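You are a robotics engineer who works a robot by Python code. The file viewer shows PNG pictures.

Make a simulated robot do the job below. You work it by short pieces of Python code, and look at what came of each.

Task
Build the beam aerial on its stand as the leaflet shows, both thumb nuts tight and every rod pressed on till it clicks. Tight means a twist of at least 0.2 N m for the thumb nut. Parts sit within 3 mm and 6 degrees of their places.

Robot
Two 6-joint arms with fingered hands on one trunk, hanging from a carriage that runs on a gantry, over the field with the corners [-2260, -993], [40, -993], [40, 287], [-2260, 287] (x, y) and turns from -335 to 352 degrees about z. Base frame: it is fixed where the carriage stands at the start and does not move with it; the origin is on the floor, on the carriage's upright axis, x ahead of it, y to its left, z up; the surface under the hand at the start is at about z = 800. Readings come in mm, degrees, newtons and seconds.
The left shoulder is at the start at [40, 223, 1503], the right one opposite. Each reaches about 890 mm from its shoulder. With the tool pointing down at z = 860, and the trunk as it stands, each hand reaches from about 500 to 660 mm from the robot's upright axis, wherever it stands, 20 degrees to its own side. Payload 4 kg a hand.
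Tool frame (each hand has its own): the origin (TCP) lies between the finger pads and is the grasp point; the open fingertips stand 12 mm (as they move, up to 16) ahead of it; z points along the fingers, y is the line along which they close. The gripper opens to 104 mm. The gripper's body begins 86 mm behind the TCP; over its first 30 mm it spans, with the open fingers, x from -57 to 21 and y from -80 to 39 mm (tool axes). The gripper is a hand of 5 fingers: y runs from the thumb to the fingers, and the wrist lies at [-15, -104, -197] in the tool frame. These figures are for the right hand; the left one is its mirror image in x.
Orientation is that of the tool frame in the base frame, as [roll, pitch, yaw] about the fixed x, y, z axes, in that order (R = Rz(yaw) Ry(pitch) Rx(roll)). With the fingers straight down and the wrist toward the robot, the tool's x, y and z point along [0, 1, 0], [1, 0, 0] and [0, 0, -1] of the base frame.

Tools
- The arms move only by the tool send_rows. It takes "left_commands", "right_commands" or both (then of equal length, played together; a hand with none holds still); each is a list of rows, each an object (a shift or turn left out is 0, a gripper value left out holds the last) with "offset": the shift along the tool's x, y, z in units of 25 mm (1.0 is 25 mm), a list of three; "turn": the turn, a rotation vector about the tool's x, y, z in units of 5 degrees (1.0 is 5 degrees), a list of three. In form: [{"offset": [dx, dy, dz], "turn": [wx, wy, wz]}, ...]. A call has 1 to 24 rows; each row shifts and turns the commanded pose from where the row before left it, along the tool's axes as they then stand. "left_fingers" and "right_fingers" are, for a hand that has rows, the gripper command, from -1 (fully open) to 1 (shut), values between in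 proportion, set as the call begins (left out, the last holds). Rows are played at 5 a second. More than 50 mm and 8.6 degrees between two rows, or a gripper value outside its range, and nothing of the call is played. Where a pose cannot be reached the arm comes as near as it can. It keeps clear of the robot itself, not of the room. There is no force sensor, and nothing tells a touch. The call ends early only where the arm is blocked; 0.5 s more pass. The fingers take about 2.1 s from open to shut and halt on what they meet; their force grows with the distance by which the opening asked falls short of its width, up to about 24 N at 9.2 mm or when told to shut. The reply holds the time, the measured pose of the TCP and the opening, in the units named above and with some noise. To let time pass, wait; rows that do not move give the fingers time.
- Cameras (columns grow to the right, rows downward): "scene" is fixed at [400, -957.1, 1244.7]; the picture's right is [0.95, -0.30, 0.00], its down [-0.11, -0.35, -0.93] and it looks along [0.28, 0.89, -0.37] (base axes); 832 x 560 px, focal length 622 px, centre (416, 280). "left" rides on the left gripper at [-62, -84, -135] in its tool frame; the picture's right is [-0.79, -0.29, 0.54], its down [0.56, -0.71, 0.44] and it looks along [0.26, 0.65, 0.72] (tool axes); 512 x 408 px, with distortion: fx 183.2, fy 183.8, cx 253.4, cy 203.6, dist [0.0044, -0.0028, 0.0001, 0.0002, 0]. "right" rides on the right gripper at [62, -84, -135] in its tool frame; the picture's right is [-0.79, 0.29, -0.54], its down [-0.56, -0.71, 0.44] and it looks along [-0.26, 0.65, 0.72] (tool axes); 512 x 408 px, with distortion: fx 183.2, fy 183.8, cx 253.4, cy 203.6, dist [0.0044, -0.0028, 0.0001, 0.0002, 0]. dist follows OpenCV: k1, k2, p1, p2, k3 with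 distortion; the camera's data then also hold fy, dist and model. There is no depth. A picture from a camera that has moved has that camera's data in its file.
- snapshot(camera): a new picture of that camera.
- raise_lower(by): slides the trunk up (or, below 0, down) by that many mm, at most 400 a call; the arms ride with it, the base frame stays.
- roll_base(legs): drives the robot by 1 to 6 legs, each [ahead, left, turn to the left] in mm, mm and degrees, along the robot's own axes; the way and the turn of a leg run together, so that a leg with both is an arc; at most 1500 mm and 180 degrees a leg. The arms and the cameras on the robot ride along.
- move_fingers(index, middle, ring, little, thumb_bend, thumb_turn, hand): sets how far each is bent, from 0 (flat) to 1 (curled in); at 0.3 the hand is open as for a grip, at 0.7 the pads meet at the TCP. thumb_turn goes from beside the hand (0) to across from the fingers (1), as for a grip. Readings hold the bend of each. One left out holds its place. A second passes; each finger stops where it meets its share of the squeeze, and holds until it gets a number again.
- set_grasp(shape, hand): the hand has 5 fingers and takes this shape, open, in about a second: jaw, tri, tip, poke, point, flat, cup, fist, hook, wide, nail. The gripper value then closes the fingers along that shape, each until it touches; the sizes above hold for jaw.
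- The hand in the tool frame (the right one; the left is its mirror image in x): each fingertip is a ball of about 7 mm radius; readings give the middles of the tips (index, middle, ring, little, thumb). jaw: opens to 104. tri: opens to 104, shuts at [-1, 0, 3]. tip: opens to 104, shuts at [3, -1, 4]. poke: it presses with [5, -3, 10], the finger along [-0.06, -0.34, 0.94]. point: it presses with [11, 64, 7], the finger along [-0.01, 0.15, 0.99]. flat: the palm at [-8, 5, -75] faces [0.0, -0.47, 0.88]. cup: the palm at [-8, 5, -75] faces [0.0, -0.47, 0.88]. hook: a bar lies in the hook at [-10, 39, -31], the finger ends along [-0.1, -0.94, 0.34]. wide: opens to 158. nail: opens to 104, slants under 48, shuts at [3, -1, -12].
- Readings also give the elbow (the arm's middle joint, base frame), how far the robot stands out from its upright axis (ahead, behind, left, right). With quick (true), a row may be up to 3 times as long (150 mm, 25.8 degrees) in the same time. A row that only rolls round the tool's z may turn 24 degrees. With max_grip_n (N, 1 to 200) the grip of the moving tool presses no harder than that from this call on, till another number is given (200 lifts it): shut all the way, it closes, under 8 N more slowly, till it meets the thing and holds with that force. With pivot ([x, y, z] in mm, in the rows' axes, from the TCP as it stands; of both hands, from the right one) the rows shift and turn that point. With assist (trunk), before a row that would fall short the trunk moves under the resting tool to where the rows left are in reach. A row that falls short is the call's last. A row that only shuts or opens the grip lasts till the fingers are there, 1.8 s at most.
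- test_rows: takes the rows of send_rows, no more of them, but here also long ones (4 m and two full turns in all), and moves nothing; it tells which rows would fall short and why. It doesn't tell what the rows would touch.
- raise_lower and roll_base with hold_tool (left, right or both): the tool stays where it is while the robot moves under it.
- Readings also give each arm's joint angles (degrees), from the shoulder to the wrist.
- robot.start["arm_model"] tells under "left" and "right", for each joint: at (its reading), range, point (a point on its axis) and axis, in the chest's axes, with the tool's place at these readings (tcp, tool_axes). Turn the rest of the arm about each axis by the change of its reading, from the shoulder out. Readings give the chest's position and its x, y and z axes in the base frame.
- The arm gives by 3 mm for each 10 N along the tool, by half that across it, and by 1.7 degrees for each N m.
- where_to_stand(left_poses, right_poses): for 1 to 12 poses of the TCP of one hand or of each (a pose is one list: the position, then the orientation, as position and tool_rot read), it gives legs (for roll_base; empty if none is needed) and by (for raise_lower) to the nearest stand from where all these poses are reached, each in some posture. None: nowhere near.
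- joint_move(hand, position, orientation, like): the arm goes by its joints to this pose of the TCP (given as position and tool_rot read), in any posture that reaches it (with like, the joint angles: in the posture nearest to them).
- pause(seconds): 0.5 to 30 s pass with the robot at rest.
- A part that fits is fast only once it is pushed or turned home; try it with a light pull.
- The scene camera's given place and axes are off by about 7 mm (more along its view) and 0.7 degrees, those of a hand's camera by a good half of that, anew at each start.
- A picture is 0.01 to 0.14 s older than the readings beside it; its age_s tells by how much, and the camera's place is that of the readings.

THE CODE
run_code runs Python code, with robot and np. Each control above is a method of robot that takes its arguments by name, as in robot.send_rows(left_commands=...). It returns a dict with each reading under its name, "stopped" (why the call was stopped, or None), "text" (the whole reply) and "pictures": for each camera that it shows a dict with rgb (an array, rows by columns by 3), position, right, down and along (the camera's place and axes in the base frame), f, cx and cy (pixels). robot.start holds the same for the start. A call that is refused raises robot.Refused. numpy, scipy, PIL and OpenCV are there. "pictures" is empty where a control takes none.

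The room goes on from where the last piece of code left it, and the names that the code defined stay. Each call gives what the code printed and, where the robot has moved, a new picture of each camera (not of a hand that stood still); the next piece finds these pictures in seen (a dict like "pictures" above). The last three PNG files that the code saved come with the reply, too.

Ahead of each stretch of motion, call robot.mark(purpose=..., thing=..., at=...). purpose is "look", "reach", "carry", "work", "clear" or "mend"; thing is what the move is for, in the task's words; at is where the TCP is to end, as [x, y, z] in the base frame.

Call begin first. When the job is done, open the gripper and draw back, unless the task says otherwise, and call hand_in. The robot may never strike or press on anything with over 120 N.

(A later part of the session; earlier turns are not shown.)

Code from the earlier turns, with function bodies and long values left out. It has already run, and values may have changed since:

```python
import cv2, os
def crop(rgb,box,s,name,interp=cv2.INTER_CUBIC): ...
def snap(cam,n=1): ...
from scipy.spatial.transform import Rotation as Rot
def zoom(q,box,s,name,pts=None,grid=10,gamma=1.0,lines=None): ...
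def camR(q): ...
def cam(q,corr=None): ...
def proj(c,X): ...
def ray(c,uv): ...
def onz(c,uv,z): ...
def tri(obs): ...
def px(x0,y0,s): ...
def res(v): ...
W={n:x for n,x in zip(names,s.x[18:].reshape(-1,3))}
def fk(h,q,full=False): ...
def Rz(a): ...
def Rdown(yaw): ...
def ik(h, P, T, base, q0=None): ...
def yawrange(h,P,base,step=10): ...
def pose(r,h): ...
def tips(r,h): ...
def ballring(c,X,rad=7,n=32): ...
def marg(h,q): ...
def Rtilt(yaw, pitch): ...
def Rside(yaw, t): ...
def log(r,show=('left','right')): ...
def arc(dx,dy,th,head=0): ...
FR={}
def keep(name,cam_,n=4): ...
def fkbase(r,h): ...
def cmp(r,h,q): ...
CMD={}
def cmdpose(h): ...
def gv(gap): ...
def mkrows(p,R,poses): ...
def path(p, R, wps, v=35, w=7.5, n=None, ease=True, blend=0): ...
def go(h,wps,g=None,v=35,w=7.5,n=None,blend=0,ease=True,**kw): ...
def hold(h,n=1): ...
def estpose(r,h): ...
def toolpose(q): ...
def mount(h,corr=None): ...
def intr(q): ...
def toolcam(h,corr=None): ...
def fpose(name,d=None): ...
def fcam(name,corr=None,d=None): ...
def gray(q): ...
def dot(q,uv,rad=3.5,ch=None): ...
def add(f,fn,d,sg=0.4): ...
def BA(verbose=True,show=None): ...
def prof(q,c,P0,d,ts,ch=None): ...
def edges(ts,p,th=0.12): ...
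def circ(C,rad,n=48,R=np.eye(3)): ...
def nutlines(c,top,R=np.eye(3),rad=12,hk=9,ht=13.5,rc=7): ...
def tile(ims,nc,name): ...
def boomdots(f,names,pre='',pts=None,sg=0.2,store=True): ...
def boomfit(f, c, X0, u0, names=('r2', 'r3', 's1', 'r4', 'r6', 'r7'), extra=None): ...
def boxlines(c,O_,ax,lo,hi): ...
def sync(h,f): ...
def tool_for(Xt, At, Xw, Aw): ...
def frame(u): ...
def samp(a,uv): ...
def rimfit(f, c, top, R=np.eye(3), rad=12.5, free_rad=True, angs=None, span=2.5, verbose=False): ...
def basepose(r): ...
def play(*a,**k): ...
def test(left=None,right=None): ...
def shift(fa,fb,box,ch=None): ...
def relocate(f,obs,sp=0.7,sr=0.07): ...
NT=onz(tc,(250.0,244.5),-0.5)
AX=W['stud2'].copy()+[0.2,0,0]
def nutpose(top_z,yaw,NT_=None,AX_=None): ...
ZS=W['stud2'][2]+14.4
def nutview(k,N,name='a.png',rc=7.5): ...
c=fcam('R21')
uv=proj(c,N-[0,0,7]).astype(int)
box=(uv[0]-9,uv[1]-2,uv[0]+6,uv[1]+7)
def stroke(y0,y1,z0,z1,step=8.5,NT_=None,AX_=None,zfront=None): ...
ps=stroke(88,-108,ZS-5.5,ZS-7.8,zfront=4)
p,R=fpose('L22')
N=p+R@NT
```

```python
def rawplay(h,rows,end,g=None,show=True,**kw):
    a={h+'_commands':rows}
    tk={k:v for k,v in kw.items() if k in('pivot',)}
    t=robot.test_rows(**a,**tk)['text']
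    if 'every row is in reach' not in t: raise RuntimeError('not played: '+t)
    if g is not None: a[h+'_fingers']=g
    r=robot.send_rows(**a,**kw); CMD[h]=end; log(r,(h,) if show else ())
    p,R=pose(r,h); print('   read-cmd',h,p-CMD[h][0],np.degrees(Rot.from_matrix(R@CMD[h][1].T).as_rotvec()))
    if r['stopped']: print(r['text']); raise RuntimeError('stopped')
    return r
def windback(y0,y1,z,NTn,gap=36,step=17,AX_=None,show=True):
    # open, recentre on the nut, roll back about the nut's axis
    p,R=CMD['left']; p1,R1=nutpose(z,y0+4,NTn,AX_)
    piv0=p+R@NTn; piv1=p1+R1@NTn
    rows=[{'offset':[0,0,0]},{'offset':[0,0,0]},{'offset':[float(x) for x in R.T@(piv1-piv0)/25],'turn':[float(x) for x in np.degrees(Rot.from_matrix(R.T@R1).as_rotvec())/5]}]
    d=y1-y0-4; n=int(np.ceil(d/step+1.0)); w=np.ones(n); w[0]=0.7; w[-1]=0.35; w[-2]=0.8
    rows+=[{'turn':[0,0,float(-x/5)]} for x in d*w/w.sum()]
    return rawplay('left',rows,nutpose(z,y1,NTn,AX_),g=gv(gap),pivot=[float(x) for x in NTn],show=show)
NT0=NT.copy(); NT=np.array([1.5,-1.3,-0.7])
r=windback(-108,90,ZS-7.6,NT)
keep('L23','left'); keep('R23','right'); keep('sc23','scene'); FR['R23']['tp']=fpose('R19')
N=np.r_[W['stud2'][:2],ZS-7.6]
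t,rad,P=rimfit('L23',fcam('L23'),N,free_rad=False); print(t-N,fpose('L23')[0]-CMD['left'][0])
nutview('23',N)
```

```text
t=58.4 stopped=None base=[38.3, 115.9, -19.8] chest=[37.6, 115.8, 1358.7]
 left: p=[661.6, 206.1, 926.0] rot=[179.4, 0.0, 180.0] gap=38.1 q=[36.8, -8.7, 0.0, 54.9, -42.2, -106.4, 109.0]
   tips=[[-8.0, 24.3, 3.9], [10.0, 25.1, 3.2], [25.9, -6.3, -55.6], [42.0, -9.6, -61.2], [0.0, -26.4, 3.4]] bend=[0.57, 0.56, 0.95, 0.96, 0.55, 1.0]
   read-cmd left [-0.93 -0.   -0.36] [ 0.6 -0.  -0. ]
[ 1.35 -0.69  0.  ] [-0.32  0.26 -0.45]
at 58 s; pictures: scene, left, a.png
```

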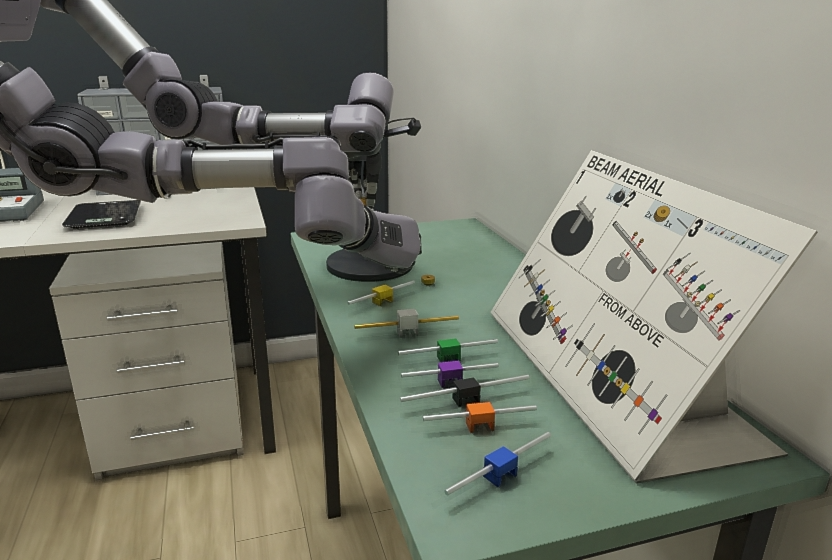

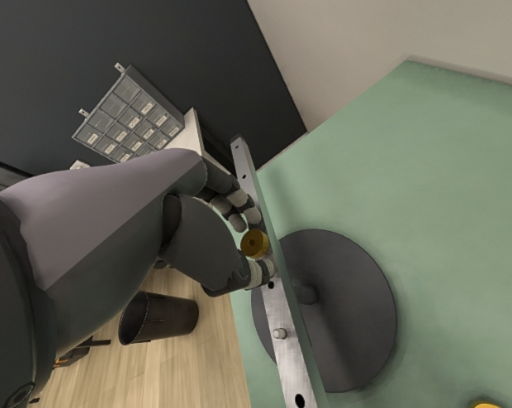

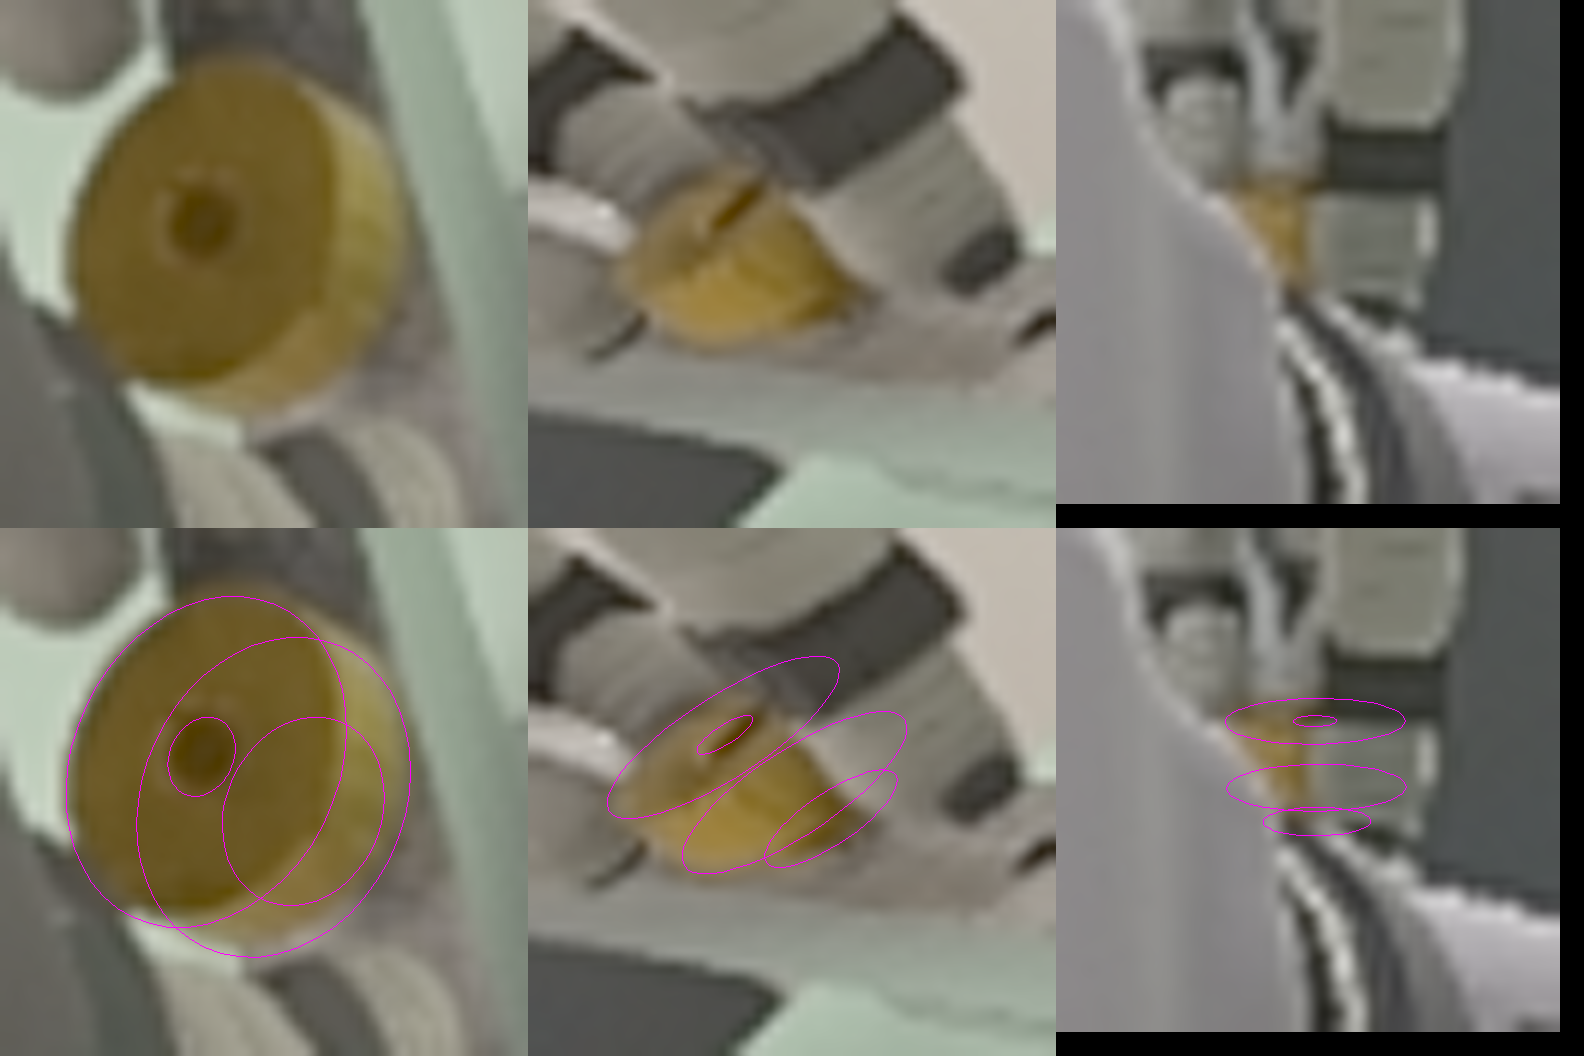

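```python
def turn(y0,y1,z,NTn,step=11,AX_=None,force=200,show=True):
    d=y1-y0; n=int(np.ceil(abs(d)/step+1.0)); w=np.ones(n); w[0]=0.55; w[-1]=0.45
    rows=[{'offset':[0,0,0]}]*2+[{'turn':[0,0,float(-x/5)]} for x in d*w/w.sum()]
    assert len(rows)<=24,len(rows)
    return rawplay('left',rows,nutpose(z,y1,NTn,AX_),g=1.0,pivot=[float(x) for x in NTn],max_grip_n=force,show=show)
def lag(f):
    p,R=toolpose(FR[f]); return p-CMD['left'][0],np.degrees(Rot.from_matrix(R@CMD['left'][1].T).as_rotvec())
def rkeep(k,n=4):
    keep('R'+k,'right',n); FR['R'+k]['tp']=fpose('R19')
c=fcam('R23'); uvN=proj(c,N).astype(int); NBOX=(uvN[0]-9,uvN[1]-3,uvN[0]+5,uvN[1]+10); pz=proj(c,N-[0,0,1])-proj(c,N)
def gold(f):
    a=FR[f]['f32']; return np.clip((a[...,0]-a[...,2])/(a.sum(2)+30)*300-15,0,45).astype(np.float32)
def nutshift(fa,fb,box):
    x0,y0,x1,y1=box; w=np.float32([[1,0,x0],[0,1,y0]])
    cc,w=cv2.findTransformECC(gold(fa)[y0:y1,x0:x1].copy(),gold(fb),w,cv2.MOTION_TRANSLATION,(3,100,1e-5),None,1)
    return np.array([w[0,2]-x0,w[1,2]-y0]),round(cc,3)
NBOX=(uvN[0]-13,uvN[1]-3,uvN[0]+2,uvN[1]+14)
Z=ZS-7.6
r=turn(90,-125,Z,NT)
keep('L24','left',2); rkeep('24'); print('lag',lag('L24'))
Z-=0.5
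r=windback(-125,90,Z,NT)
keep('L25','left'); rkeep('25'); print('lag',lag('L25'))
d,cc=nutshift('R23','R25',NBOX); bs=shift('R23','R25',(100,214,150,232)); print(d,cc,bs,pz,'sank',(d-bs[0])@pz/(pz@pz))
ims=[zoom(FR[f],(uvN[0]-20,uvN[1]-14,uvN[0]+28,uvN[1]+22),11,None,grid=0,gamma=.6) for f in('R23','R24','R25')]+[zoom(FR[f],(230,222,278,262),11,None,grid=0,gamma=.6) for f in('L23','L24','L25')]
tile(ims,3,'a.png')
```

```text
t=64.3 stopped=None base=[38.4, 115.8, -19.8] chest=[37.6, 115.8, 1358.7]
 left: p=[658.6, 204.2, 925.6] rot=[179.8, 0.2, -35.3] gap=15.6 q=[42.9, 12.6, 0.0, 56.8, 46.2, -111.7, -101.9]
   tips=[[-7.0, 13.1, 4.3], [10.8, 13.2, 3.0], [26.7, -3.7, -64.7], [43.1, -6.9, -70.6], [-0.1, -17.7, 3.3]] bend=[0.66, 0.66, 1.0, 1.0, 0.61, 1.0]
   read-cmd left [-0.45 -0.4  -0.76] [-0.05  0.28 -0.3 ]
lag (array([-0.4 , -0.07, -0.6 ]), array([-0.06,  0.2 , -0.32]))
t=69.1 stopped=None base=[38.3, 115.8, -19.8] chest=[37.6, 115.7, 1358.7]
 left: p=[661.7, 206.1, 924.3] rot=[179.6, 0.0, -179.7] gap=37.5 q=[36.8, -8.7, 0.0, 55.0, -42.0, -106.5, 109.1]
   tips=[[-7.3, 24.8, 3.8], [9.6, 25.4, 3.9], [25.9, -6.0, -54.4], [41.8, -10.3, -62.2], [-0.6, -26.0, 2.7]] bend=[0.57, 0.56, 0.95, 0.96, 0.55, 1.0]
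   read-cmd left [-0.83 -0.   -1.56] [0.4 0.  0.3]
lag (array([-0.43,  0.32, -0.77]), array([ 0.38, -0.03,  0.21]))
[0.39 0.11] 0.995 (array([-0.01, -0.23], dtype=float32), 0.988) [0.64 0.5 ] sank 0.6493962732234357
at 69 s; pictures: scene, a.png
```

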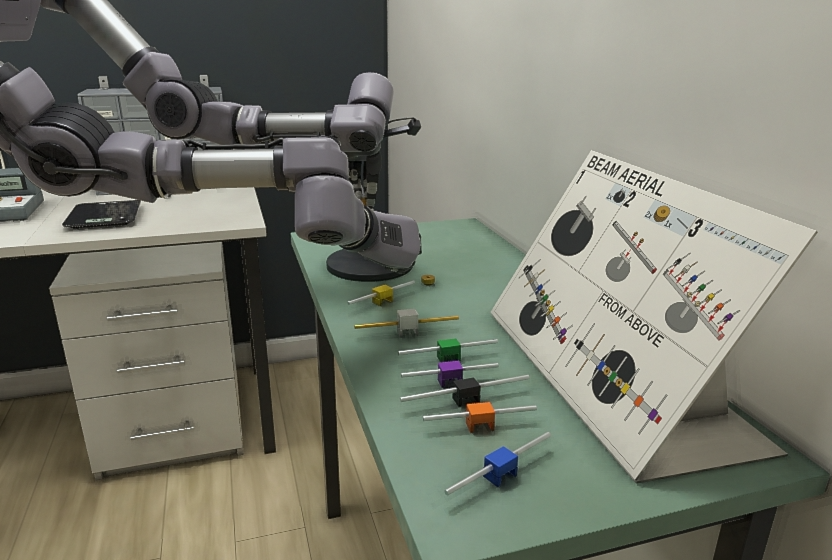

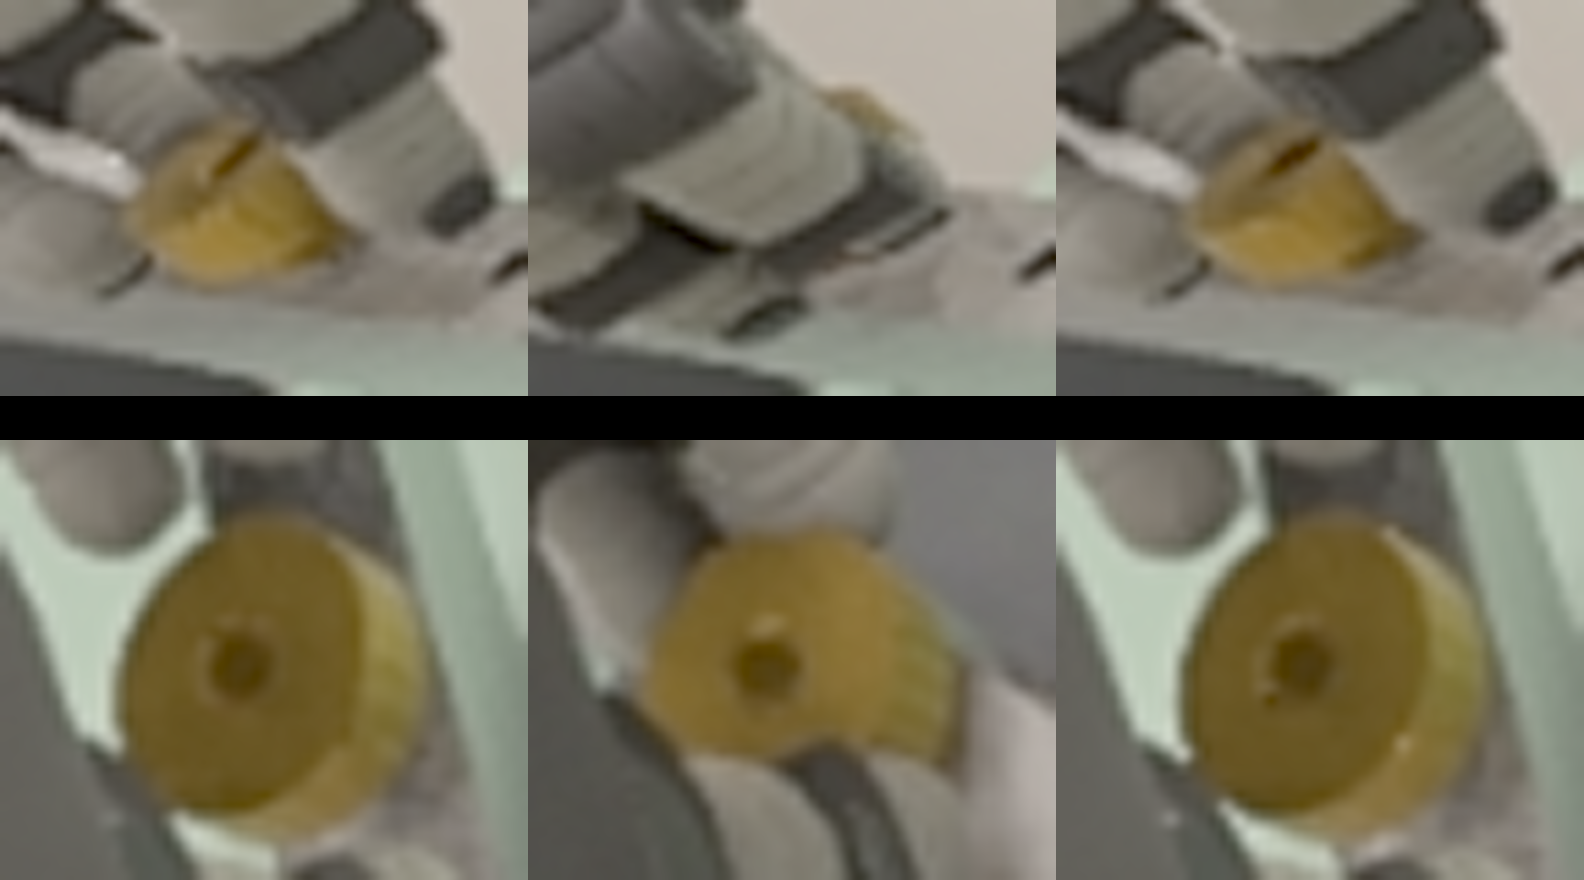

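```python
k=26; last='R25'
for i in range(3):
    r=turn(90,-125,Z,NT,show=False)
    keep(f'L{k}','left',2); rkeep(str(k),2); lg=lag(f'L{k}'); print('lag',lg,r['left_fingertips'],r['left_joint angles'],r['left_finger_gap'],'boom',shift(last,f'R{k}',(130,218,200,240)))
    k+=1
    if lg[1][2]>0.05: print('torque seen'); break
    Z-=0.6
    r=windback(-125,90,Z,NT,show=False)
    keep(f'L{k}','left'); rkeep(str(k))
    d,cc=nutshift(last,f'R{k}',NBOX); bs=shift(last,f'R{k}',(100,214,150,232)); sk=(d-bs[0])@pz/(pz@pz); print(d,cc,bs,'sank',sk)
    last=f'R{k}'; k+=1
    if sk<0.4: break
print(k,Z)
tile([zoom(FR[f'R{j}'],(uvN[0]-20,uvN[1]-14,uvN[0]+28,uvN[1]+22),11,None,grid=0,gamma=.6) for j in range(k-3,k)]+[zoom(FR[f'L{j}'],(230,222,278,262),11,None,grid=0,gamma=.6) for j in range(k-3,k)],3,'a.png')
```

```text
t=75.0 stopped=None base=[38.4, 115.9, -19.8] chest=[37.8, 116.0, 1358.7]
   read-cmd left [ 0.85 -0.2   0.34] [ 0.02 -0.14 -0.3 ]
lag (array([ 0.31, -0.53, -0.32]), array([ 0.06, -0.17, -0.35])) [[-7.3, 13.3, 2.7], [9.7, 13.3, 3.8], [27.2, -3.8, -65.9], [42.9, -7.5, -69.8], [0.1, -18.5, 3.4]] [42.6, 12.5, 0.0, 57.3, 46.0, -111.6, -101.9] 16.0 boom (array([0.02, 0.05], dtype=float32), 0.912)
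t=79.8 stopped=None base=[38.4, 115.9, -19.8] chest=[37.7, 115.8, 1358.7]
   read-cmd left [-0.03  0.3   0.54] [ 0.2 -0.2  0.2]
[0.37 0.43] 0.994 (array([0.08, 0.07], dtype=float32), 0.995) sank 0.5681551018938557
t=85.7 stopped=None base=[38.4, 115.9, -19.8] chest=[37.6, 116.0, 1358.7]
   read-cmd left [ 0.55 -2.   -0.86] [-0.14 -0.02 -0.2 ]
lag (array([-0.23, -0.81, -0.76]), array([-0.14, -0.01, -0.07])) [[-7.3, 13.7, 4.1], [9.4, 12.8, 3.1], [26.4, -4.4, -66.7], [42.9, -7.1, -70.0], [0.0, -17.8, 1.6]] [42.5, 12.7, 0.0, 57.3, 46.4, -111.5, -101.7] 15.7 boom (array([-0.01, -0.25], dtype=float32), 0.904)
t=90.6 stopped=None base=[38.4, 115.8, -19.8] chest=[37.5, 115.8, 1358.7]
   read-cmd left [-0.43  0.4   0.84] [0.2 0.  0.1]
[0.35 0.02] 0.993 (array([ 0.01, -0.14], dtype=float32), 0.976) sank 0.4446063410445827
t=96.5 stopped=None base=[38.3, 115.8, -19.8] chest=[37.5, 115.8, 1358.7]
   read-cmd left [ 0.45 -0.5  -0.76] [ 0.02 -0.14 -0.3 ]
lag (array([ 0.18, -0.5 , -1.27]), array([ 0.08, -0.07, -0.27])) [[-7.2, 13.1, 4.5], [10.7, 12.3, 2.9], [26.6, -4.9, -65.2], [42.6, -7.2, -70.3], [1.5, -18.2, 3.7]] [42.7, 12.5, 0.0, 56.8, 45.9, -111.4, -102.1] 14.5 boom (array([-0.03, -0.17], dtype=float32), 0.905)
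t=101.4 stopped=None base=[38.3, 115.8, -19.8] chest=[37.5, 115.8, 1358.7]
   read-cmd left [-1.23  1.    0.24] [0.7 0.  0.1]
[0.72 0.  ] 0.994 (array([ 0.14, -0.2 ], dtype=float32), 0.985) sank 0.7188007938026706
32 924.757598156791
at 101 s; pictures: scene, a.png
```

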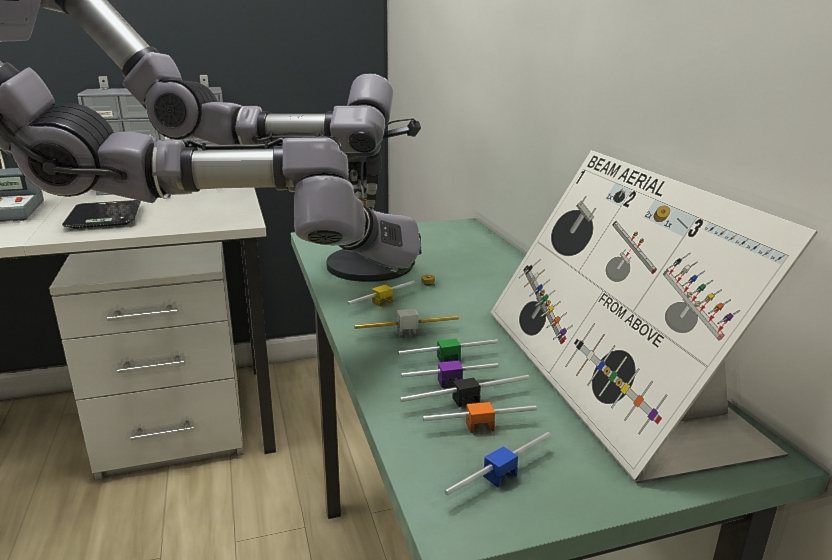

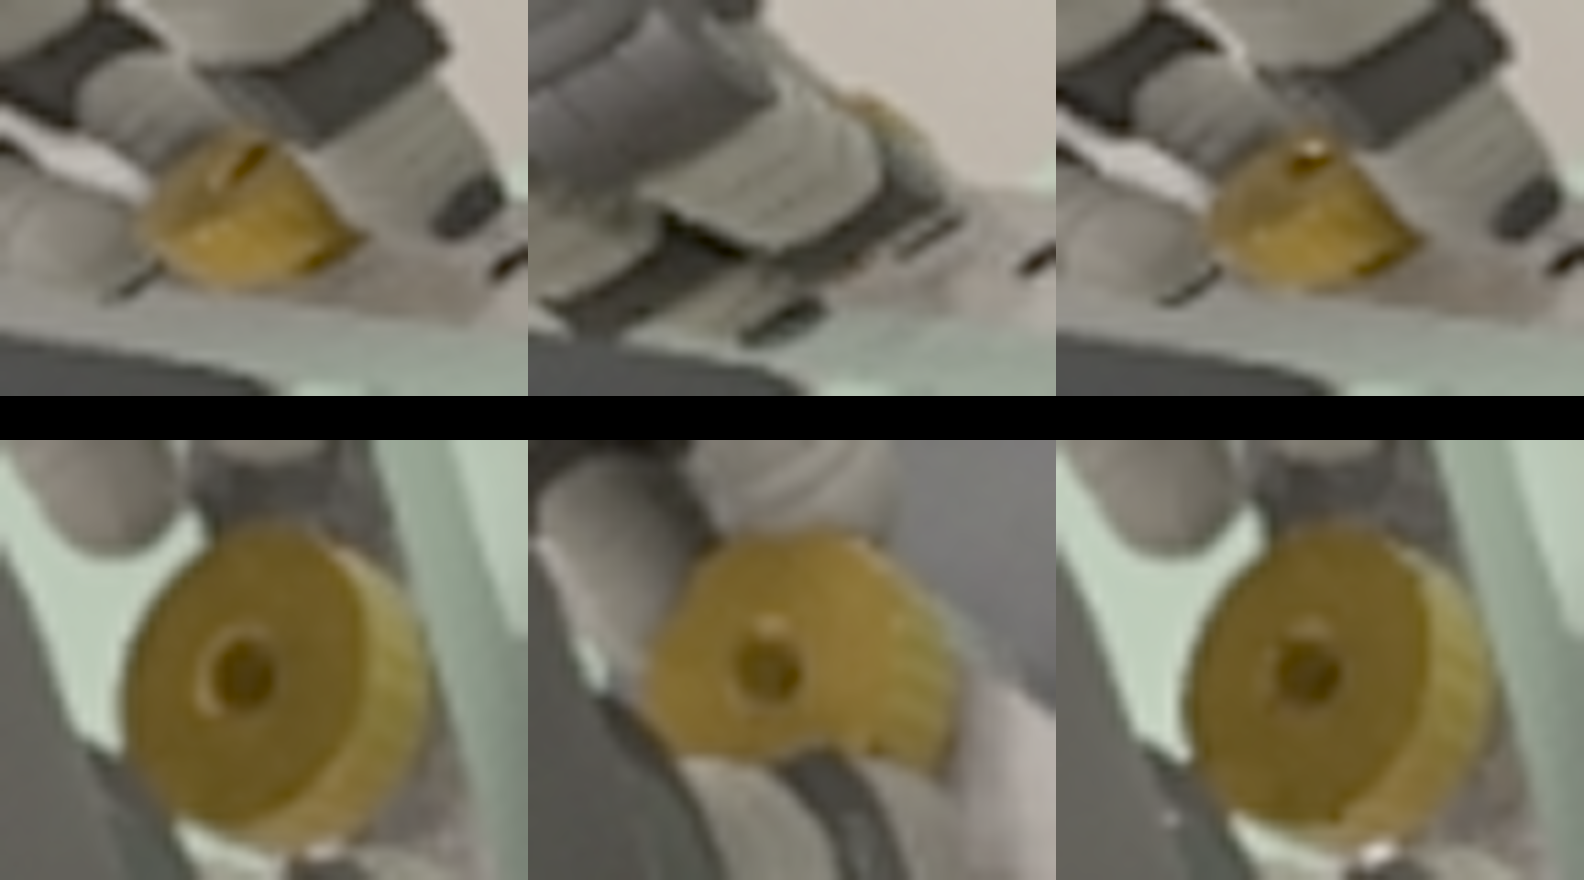

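```python
r=turn(90,-125,Z,NT)
keep('L32','left',3); rkeep('32',3); print('lag',lag('L32'))
for a in ('26','28','30'):
    print(a,'boom in right view',shift('R'+a,'R32',(130,218,200,240)),'table in right view',shift('R'+a,'R32',(230,275,270,345)),'left view far',shift('L'+a,'L32',(230,20,330,100)),shift('L'+a,'L32',(300,350,380,405)))
tile([zoom(FR[f],(uvN[0]-20,uvN[1]-14,uvN[0]+28,uvN[1]+22),11,None,grid=0,gamma=.6) for f in('R28','R30','R32')]+[zoom(FR[f],(230,222,278,262),11,None,grid=0,gamma=.6) for f in('L28','L30','L32')],3,'a.png')
```

```text
t=107.5 stopped=None base=[38.4, 115.9, -19.8] chest=[37.6, 115.8, 1358.7]
 left: p=[659.7, 204.4, 924.7] rot=[179.9, 0.2, -35.3] gap=15.4 q=[42.9, 12.4, 0.0, 56.4, 46.0, -111.4, -102.1]
   tips=[[-7.4, 12.9, 4.6], [9.5, 12.1, 3.6], [27.2, -4.0, -66.4], [43.7, -7.3, -69.9], [-0.7, -19.8, 3.3]] bend=[0.66, 0.67, 1.0, 1.0, 0.6, 1.0]
   read-cmd left [ 0.65 -0.2   0.64] [ 0.03  0.22 -0.3 ]
lag (array([-0.23, -0.89, -0.18]), array([-0.03,  0.25, -0.28]))
26 boom in right view (array([-0.17, -0.14], dtype=float32), 0.995) table in right view (array([-0.2 , -0.04], dtype=float32), 0.994) left view far (array([0.69, 1.55], dtype=float32), 0.996) (array([-1.46,  0.16], dtype=float32), 0.998)
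28 boom in right view (array([-0.24,  0.05], dtype=float32), 0.995) table in right view (array([-0.23,  0.31], dtype=float32), 0.993) left view far (array([-0.5 ,  1.22], dtype=float32), 0.996) (array([-1.27, -3.59], dtype=float32), 0.997)
30 boom in right view (array([-0.19,  0.21], dtype=float32), 0.994) table in right view (array([-0.18,  0.43], dtype=float32), 0.994) left view far (array([0.32, 1.28], dtype=float32), 0.997) (array([ 0.37, -0.95], dtype=float32), 0.998)
at 107 s; pictures: scene, left, a.png
```

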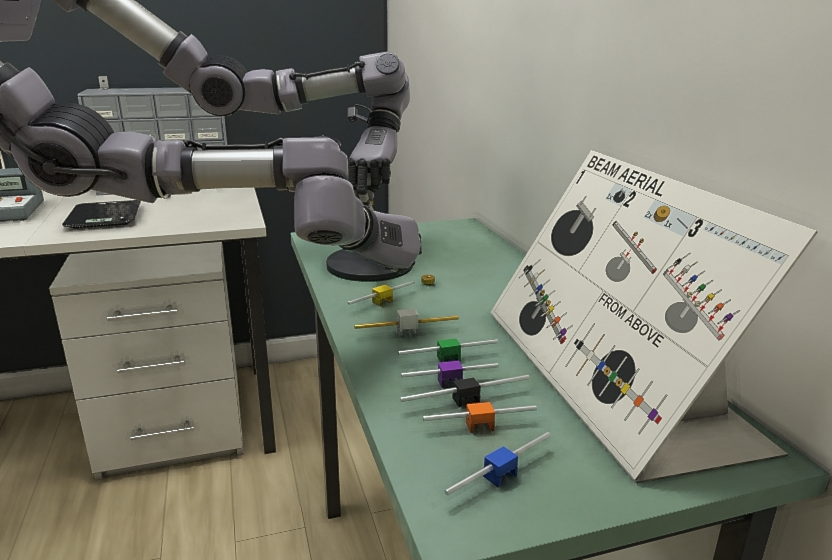

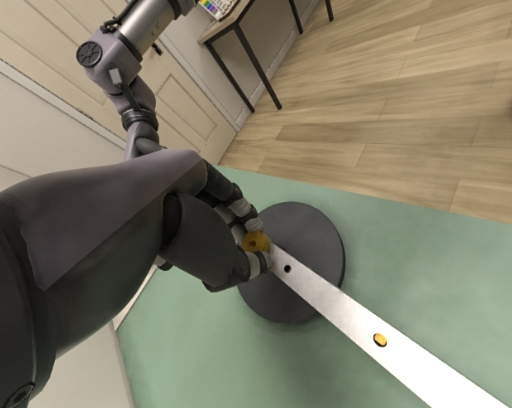

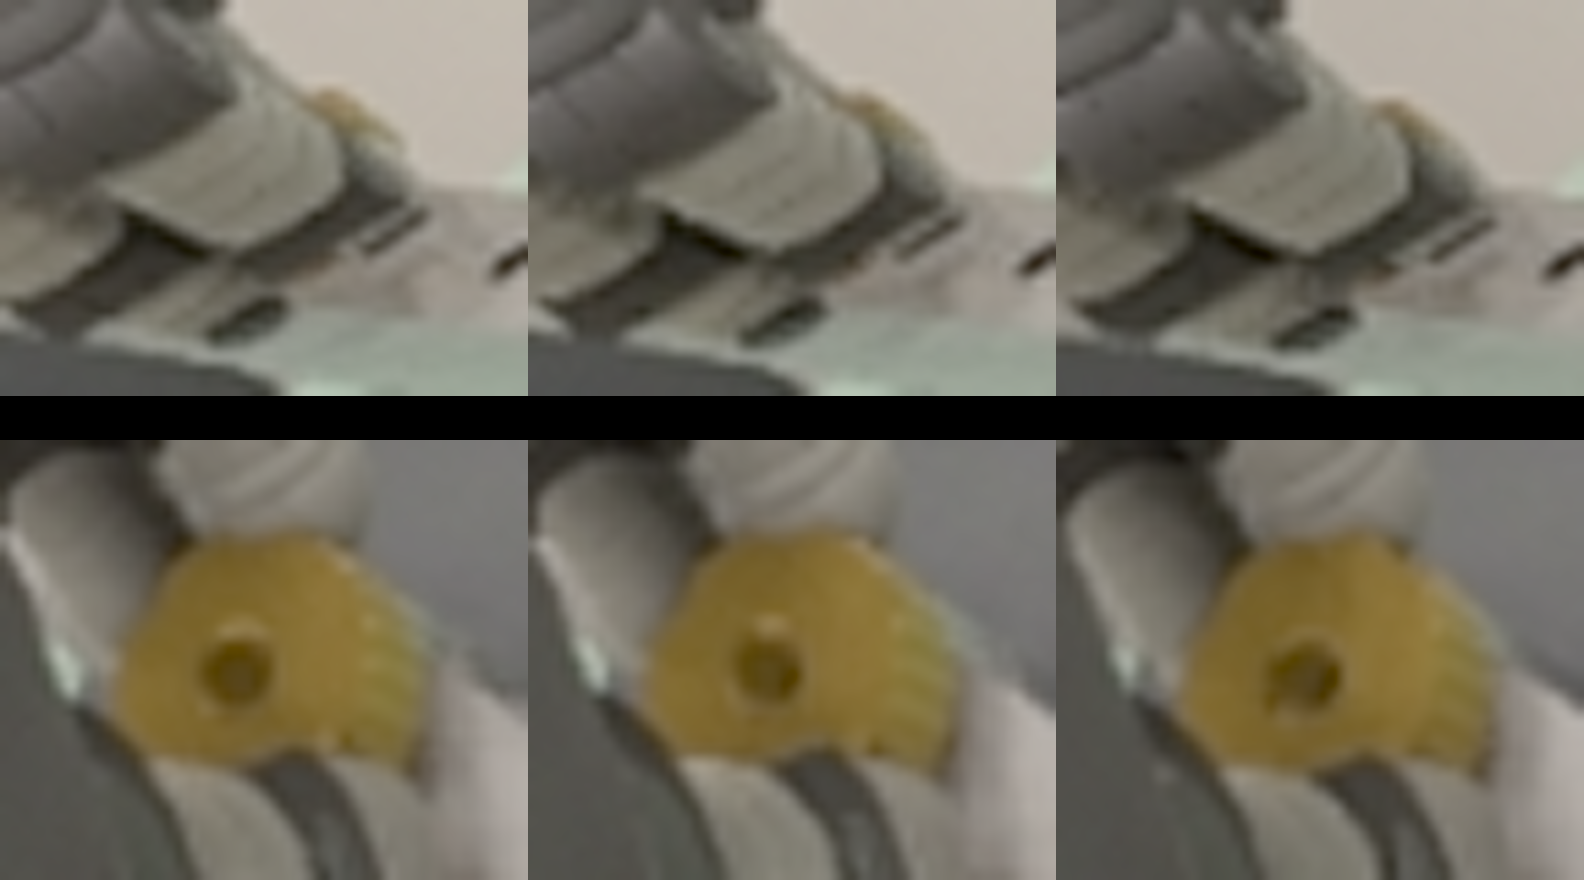

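```python
Z-=0.3
r=windback(-125,90,Z,NT,show=False)
keep('L33','left'); rkeep('33')
for a in ('23','25','27','29','31'):
    d,cc=nutshift('R'+a,'R33',NBOX); bs=shift('R'+a,'R33',(100,214,150,232)); print(a,d,cc,bs,'sank',(d-bs[0])@pz/(pz@pz))
tile([zoom(FR[f],(uvN[0]-20,uvN[1]-14,uvN[0]+28,uvN[1]+22),11,None,grid=0,gamma=.6) for f in('R29','R31','R33')]+[zoom(FR[f],(230,222,278,262),11,None,grid=0,gamma=.6) for f in('L29','L31','L33')],3,'a.png')
```

```text
t=112.3 stopped=None base=[38.3, 115.8, -19.8] chest=[37.7, 115.8, 1358.7]
   read-cmd left [ 0.07 -0.4   0.04] [ 0.5 -0.1  0. ]
23 [1.95 1.09] 0.99 (array([-0.02, -0.33], dtype=float32), 0.952) sank 3.0030174376578924
25 [1.58 0.94] 0.993 (array([ 0.05, -0.08], dtype=float32), 0.967) sank 2.262683974432477
27 [1.21 0.55] 0.994 (array([-0.04, -0.16], dtype=float32), 0.962) sank 1.7661905165458487
29 [0.86 0.56] 0.996 (array([-0.03, -0.01], dtype=float32), 0.99) sank 1.3041160856537892
31 [0.14 0.54] 0.989 (array([-0.13,  0.2 ], dtype=float32), 0.993) sank 0.5218000299637827
at 112 s; pictures: scene, left, a.png
```

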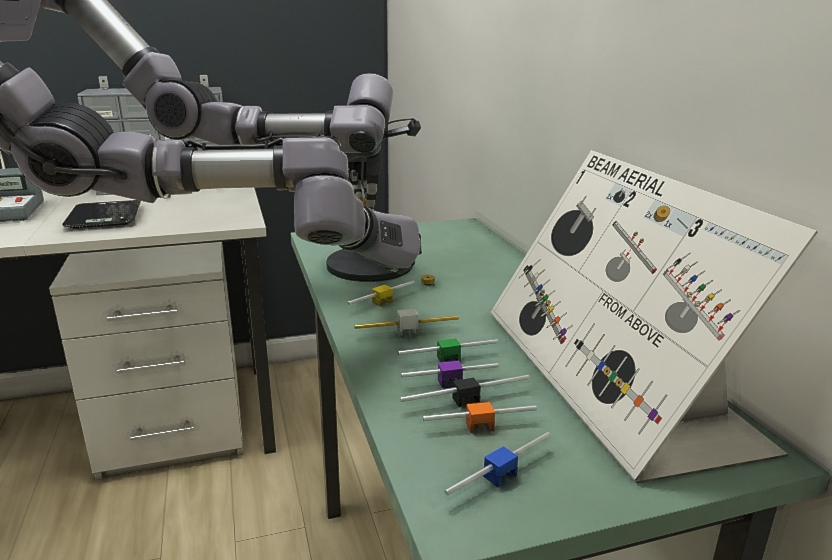

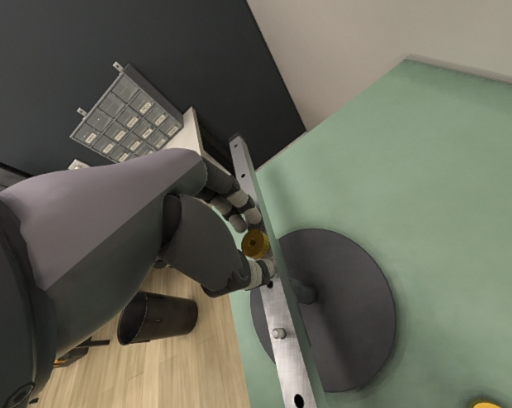

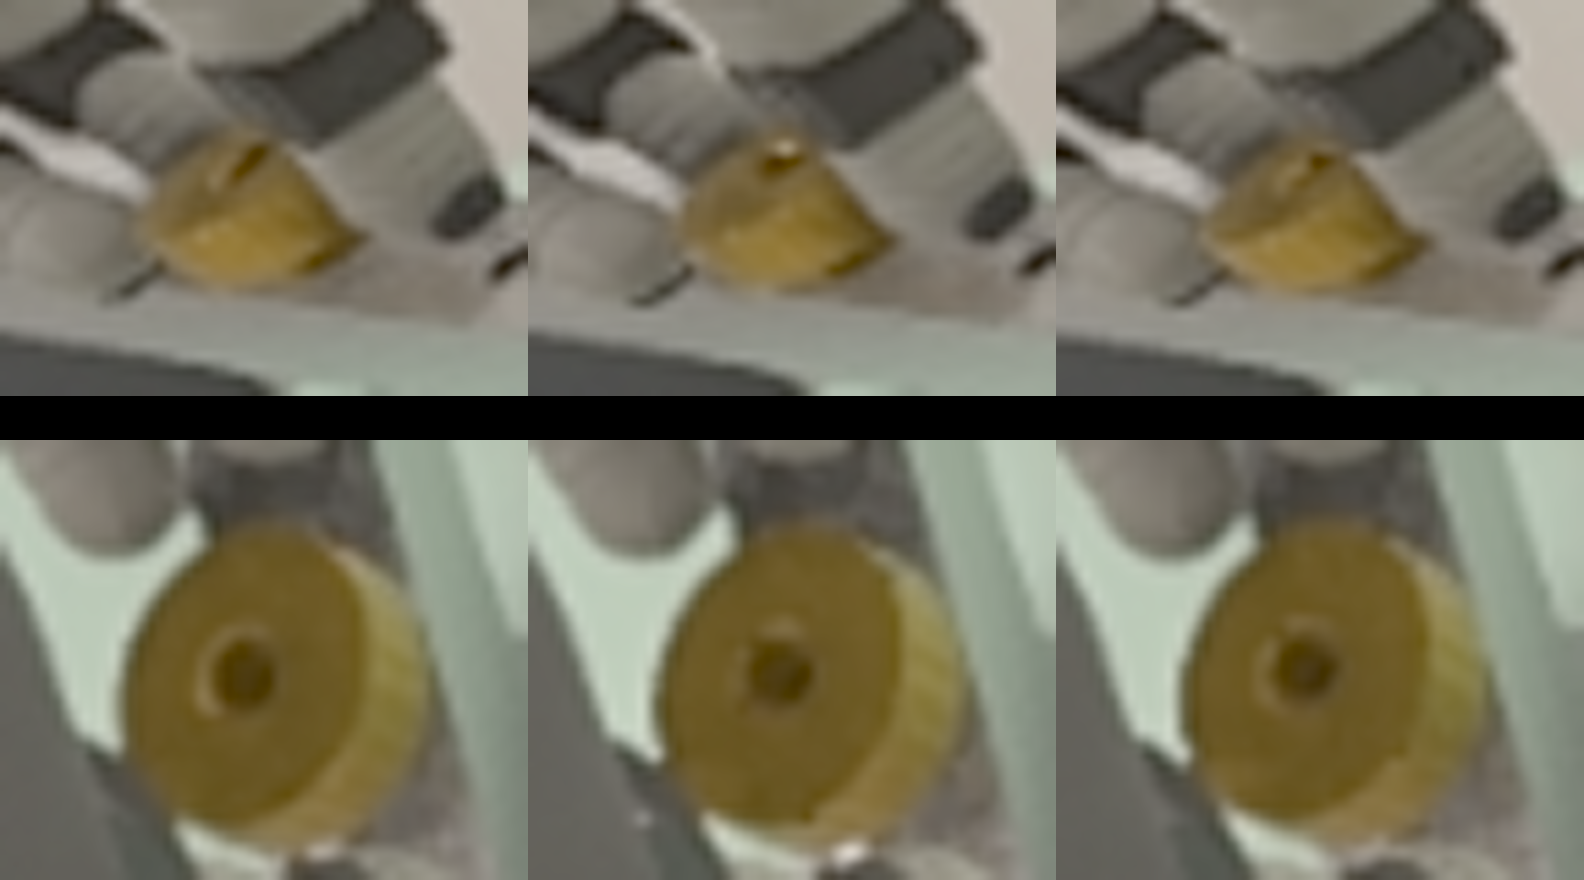

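```python
r=turn(90,-125,Z,NT)
keep('L34','left',3); rkeep('34',3); print('lag',lag('L34'))
for a in ('30','32'):
    print(a,'boom in right view',shift('R'+a,'R34',(130,218,200,240)),'table in right view',shift('R'+a,'R34',(230,275,270,345)),'left view far',shift('L'+a,'L34',(230,20,330,100)))
tile([zoom(FR[f],(uvN[0]-20,uvN[1]-14,uvN[0]+28,uvN[1]+22),11,None,grid=0,gamma=.6) for f in('R30','R32','R34')]+[zoom(FR[f],(230,212,278,272),11,None,grid=0,gamma=.6) for f in('L30','L32','L34')],3,'a.png')
```

```text
t=117.9 stopped=None base=[38.4, 115.9, -19.8] chest=[37.7, 115.9, 1358.7]
 left: p=[658.7, 204.3, 922.6] rot=[-179.8, 0.0, -35.2] gap=15.3 q=[42.6, 12.5, 0.0, 56.9, 45.9, -111.3, -102.0]
   tips=[[-7.4, 13.4, 4.1], [9.7, 12.7, 2.7], [26.7, -4.5, -66.5], [43.5, -7.4, -70.9], [-0.4, -17.9, 2.3]] bend=[0.66, 0.66, 1.0, 1.0, 0.6, 1.0]
   read-cmd left [-0.35 -0.3  -1.16] [ 0.16 -0.12 -0.2 ]
lag (array([-0.03, -0.36, -0.39]), array([ 0.11, -0.07, -0.23]))
30 boom in right view (array([-0.06,  0.51], dtype=float32), 0.989) table in right view (array([-0.1 ,  0.54], dtype=float32), 0.996) left view far (array([ 0.04, -0.3 ], dtype=float32), 0.998)
32 boom in right view (array([0.05, 0.37], dtype=float32), 0.988) table in right view (array([0.08, 0.13], dtype=float32), 0.997) left view far (array([-0.28, -1.56], dtype=float32), 0.996)
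at 118 s; pictures: scene, left, a.png
```

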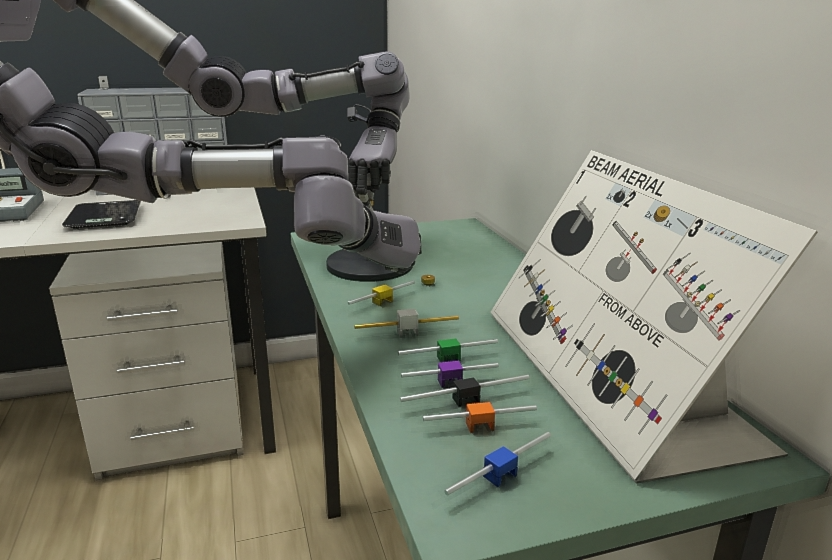

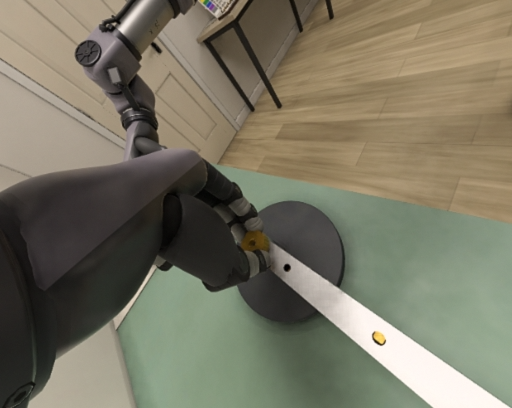

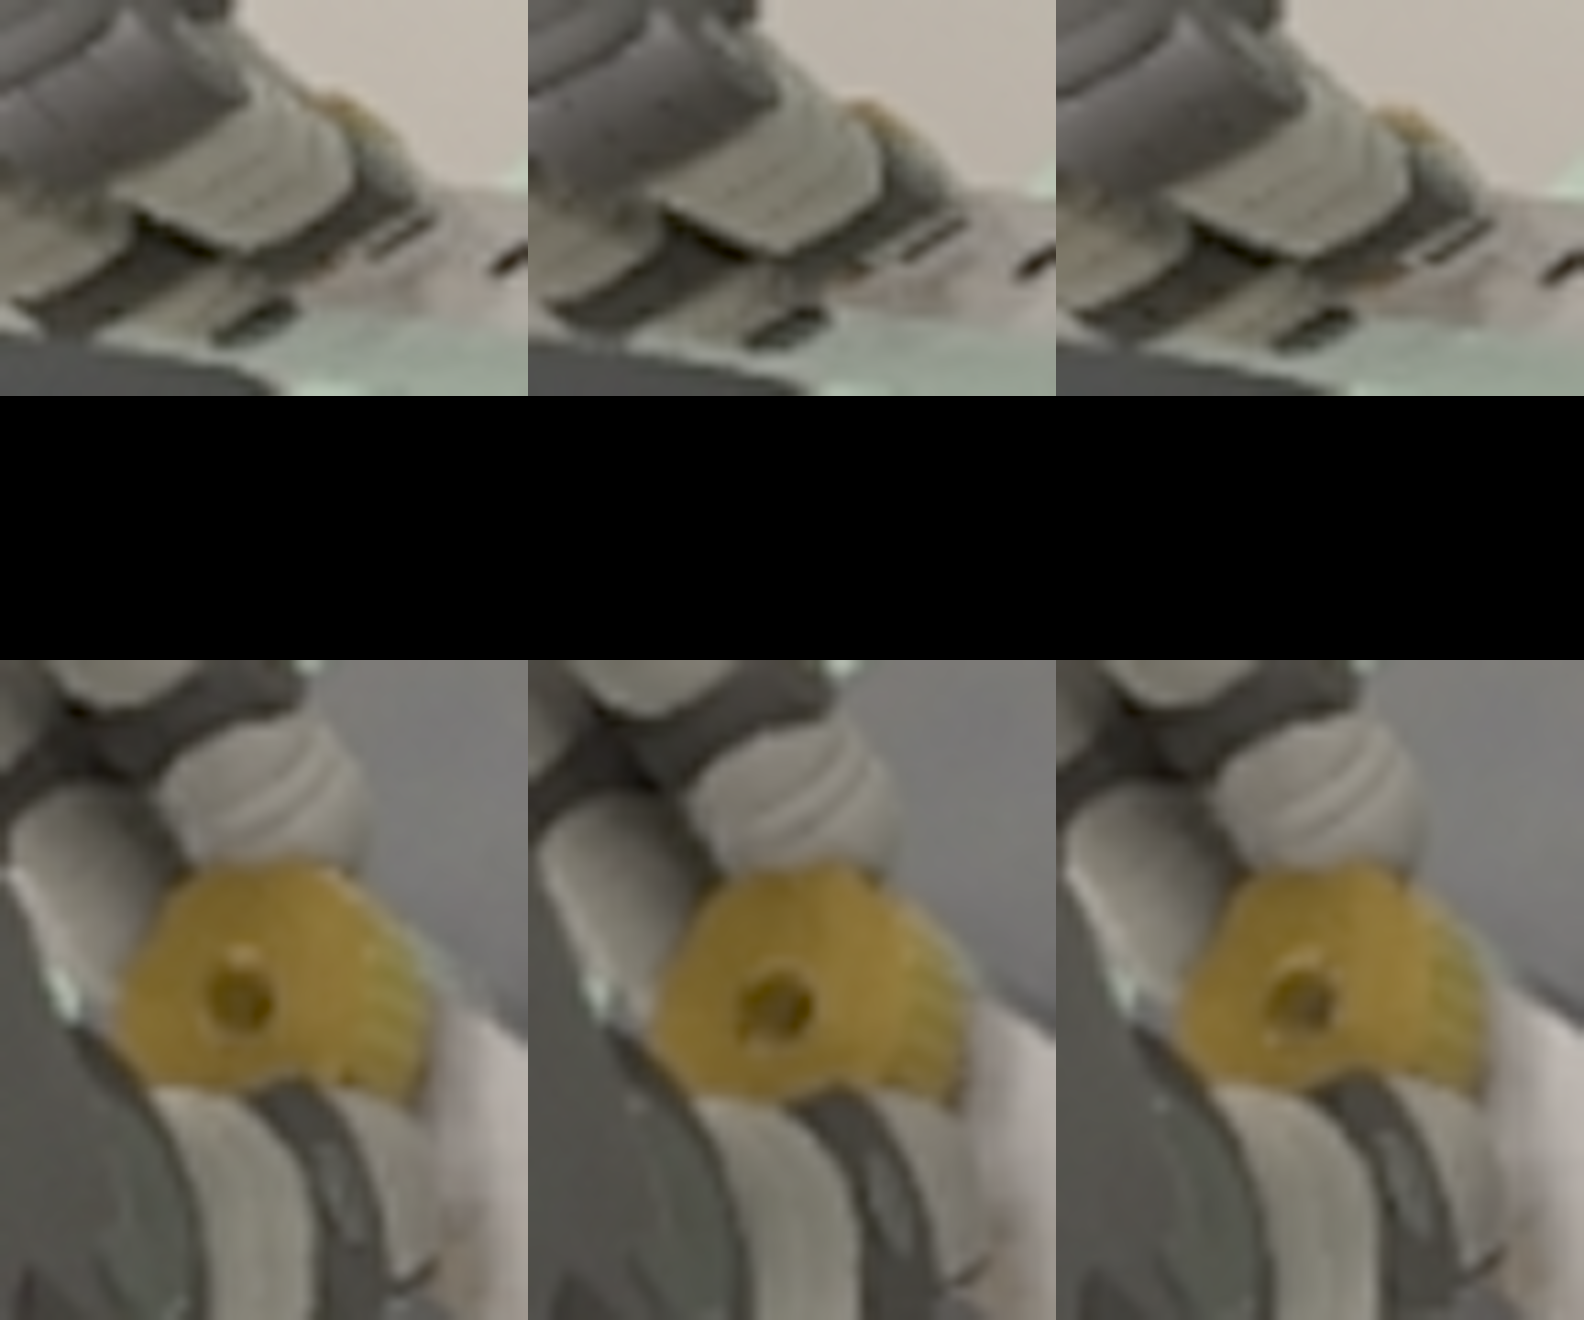

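```python
r=windback(-125,90,Z,NT,show=False)
keep('L35','left'); rkeep('35',6)
for a in ('23','25','27','29','31','33'):
    d,cc=nutshift('R'+a,'R35',NBOX); bs=shift('R'+a,'R35',(100,214,150,232)); print(a,d,cc,bs,'sank',(d-bs[0])@pz/(pz@pz))
tile([zoom(FR[f],(uvN[0]-20,uvN[1]-14,uvN[0]+28,uvN[1]+22),11,None,grid=0,gamma=.6) for f in('R31','R33','R35')]+[zoom(FR[f],(230,222,278,262),11,None,grid=0,gamma=.6) for f in('L31','L33','L35')],3,'a.png')
```

```text
t=122.7 stopped=None base=[38.4, 115.8, -19.8] chest=[37.6, 115.8, 1358.7]
   read-cmd left [-1.23 -0.2  -0.46] [ 0.4 -0.   0. ]
23 [2.15 1.19] 0.988 (array([-0.16, -0.25], dtype=float32), 0.953) sank 3.3483241604702116
25 [1.76 1.06] 0.992 (array([-0.15,  0.03], dtype=float32), 0.961) sank 2.653211238906054
27 [1.43 0.65] 0.989 (array([-0.22, -0.05], dtype=float32), 0.956) sank 2.1407855855777203
29 [1.09 0.64] 0.994 (array([-0.22,  0.12], dtype=float32), 0.982) sank 1.6801744604680215
31 [0.35 0.63] 0.993 (array([-0.31,  0.31], dtype=float32), 0.987) sank 0.8996126375083807
33 [0.19 0.11] 0.993 (array([-0.19,  0.13], dtype=float32), 0.986) sank 0.3524426422309474
at 123 s; pictures: scene, left, a.png
```

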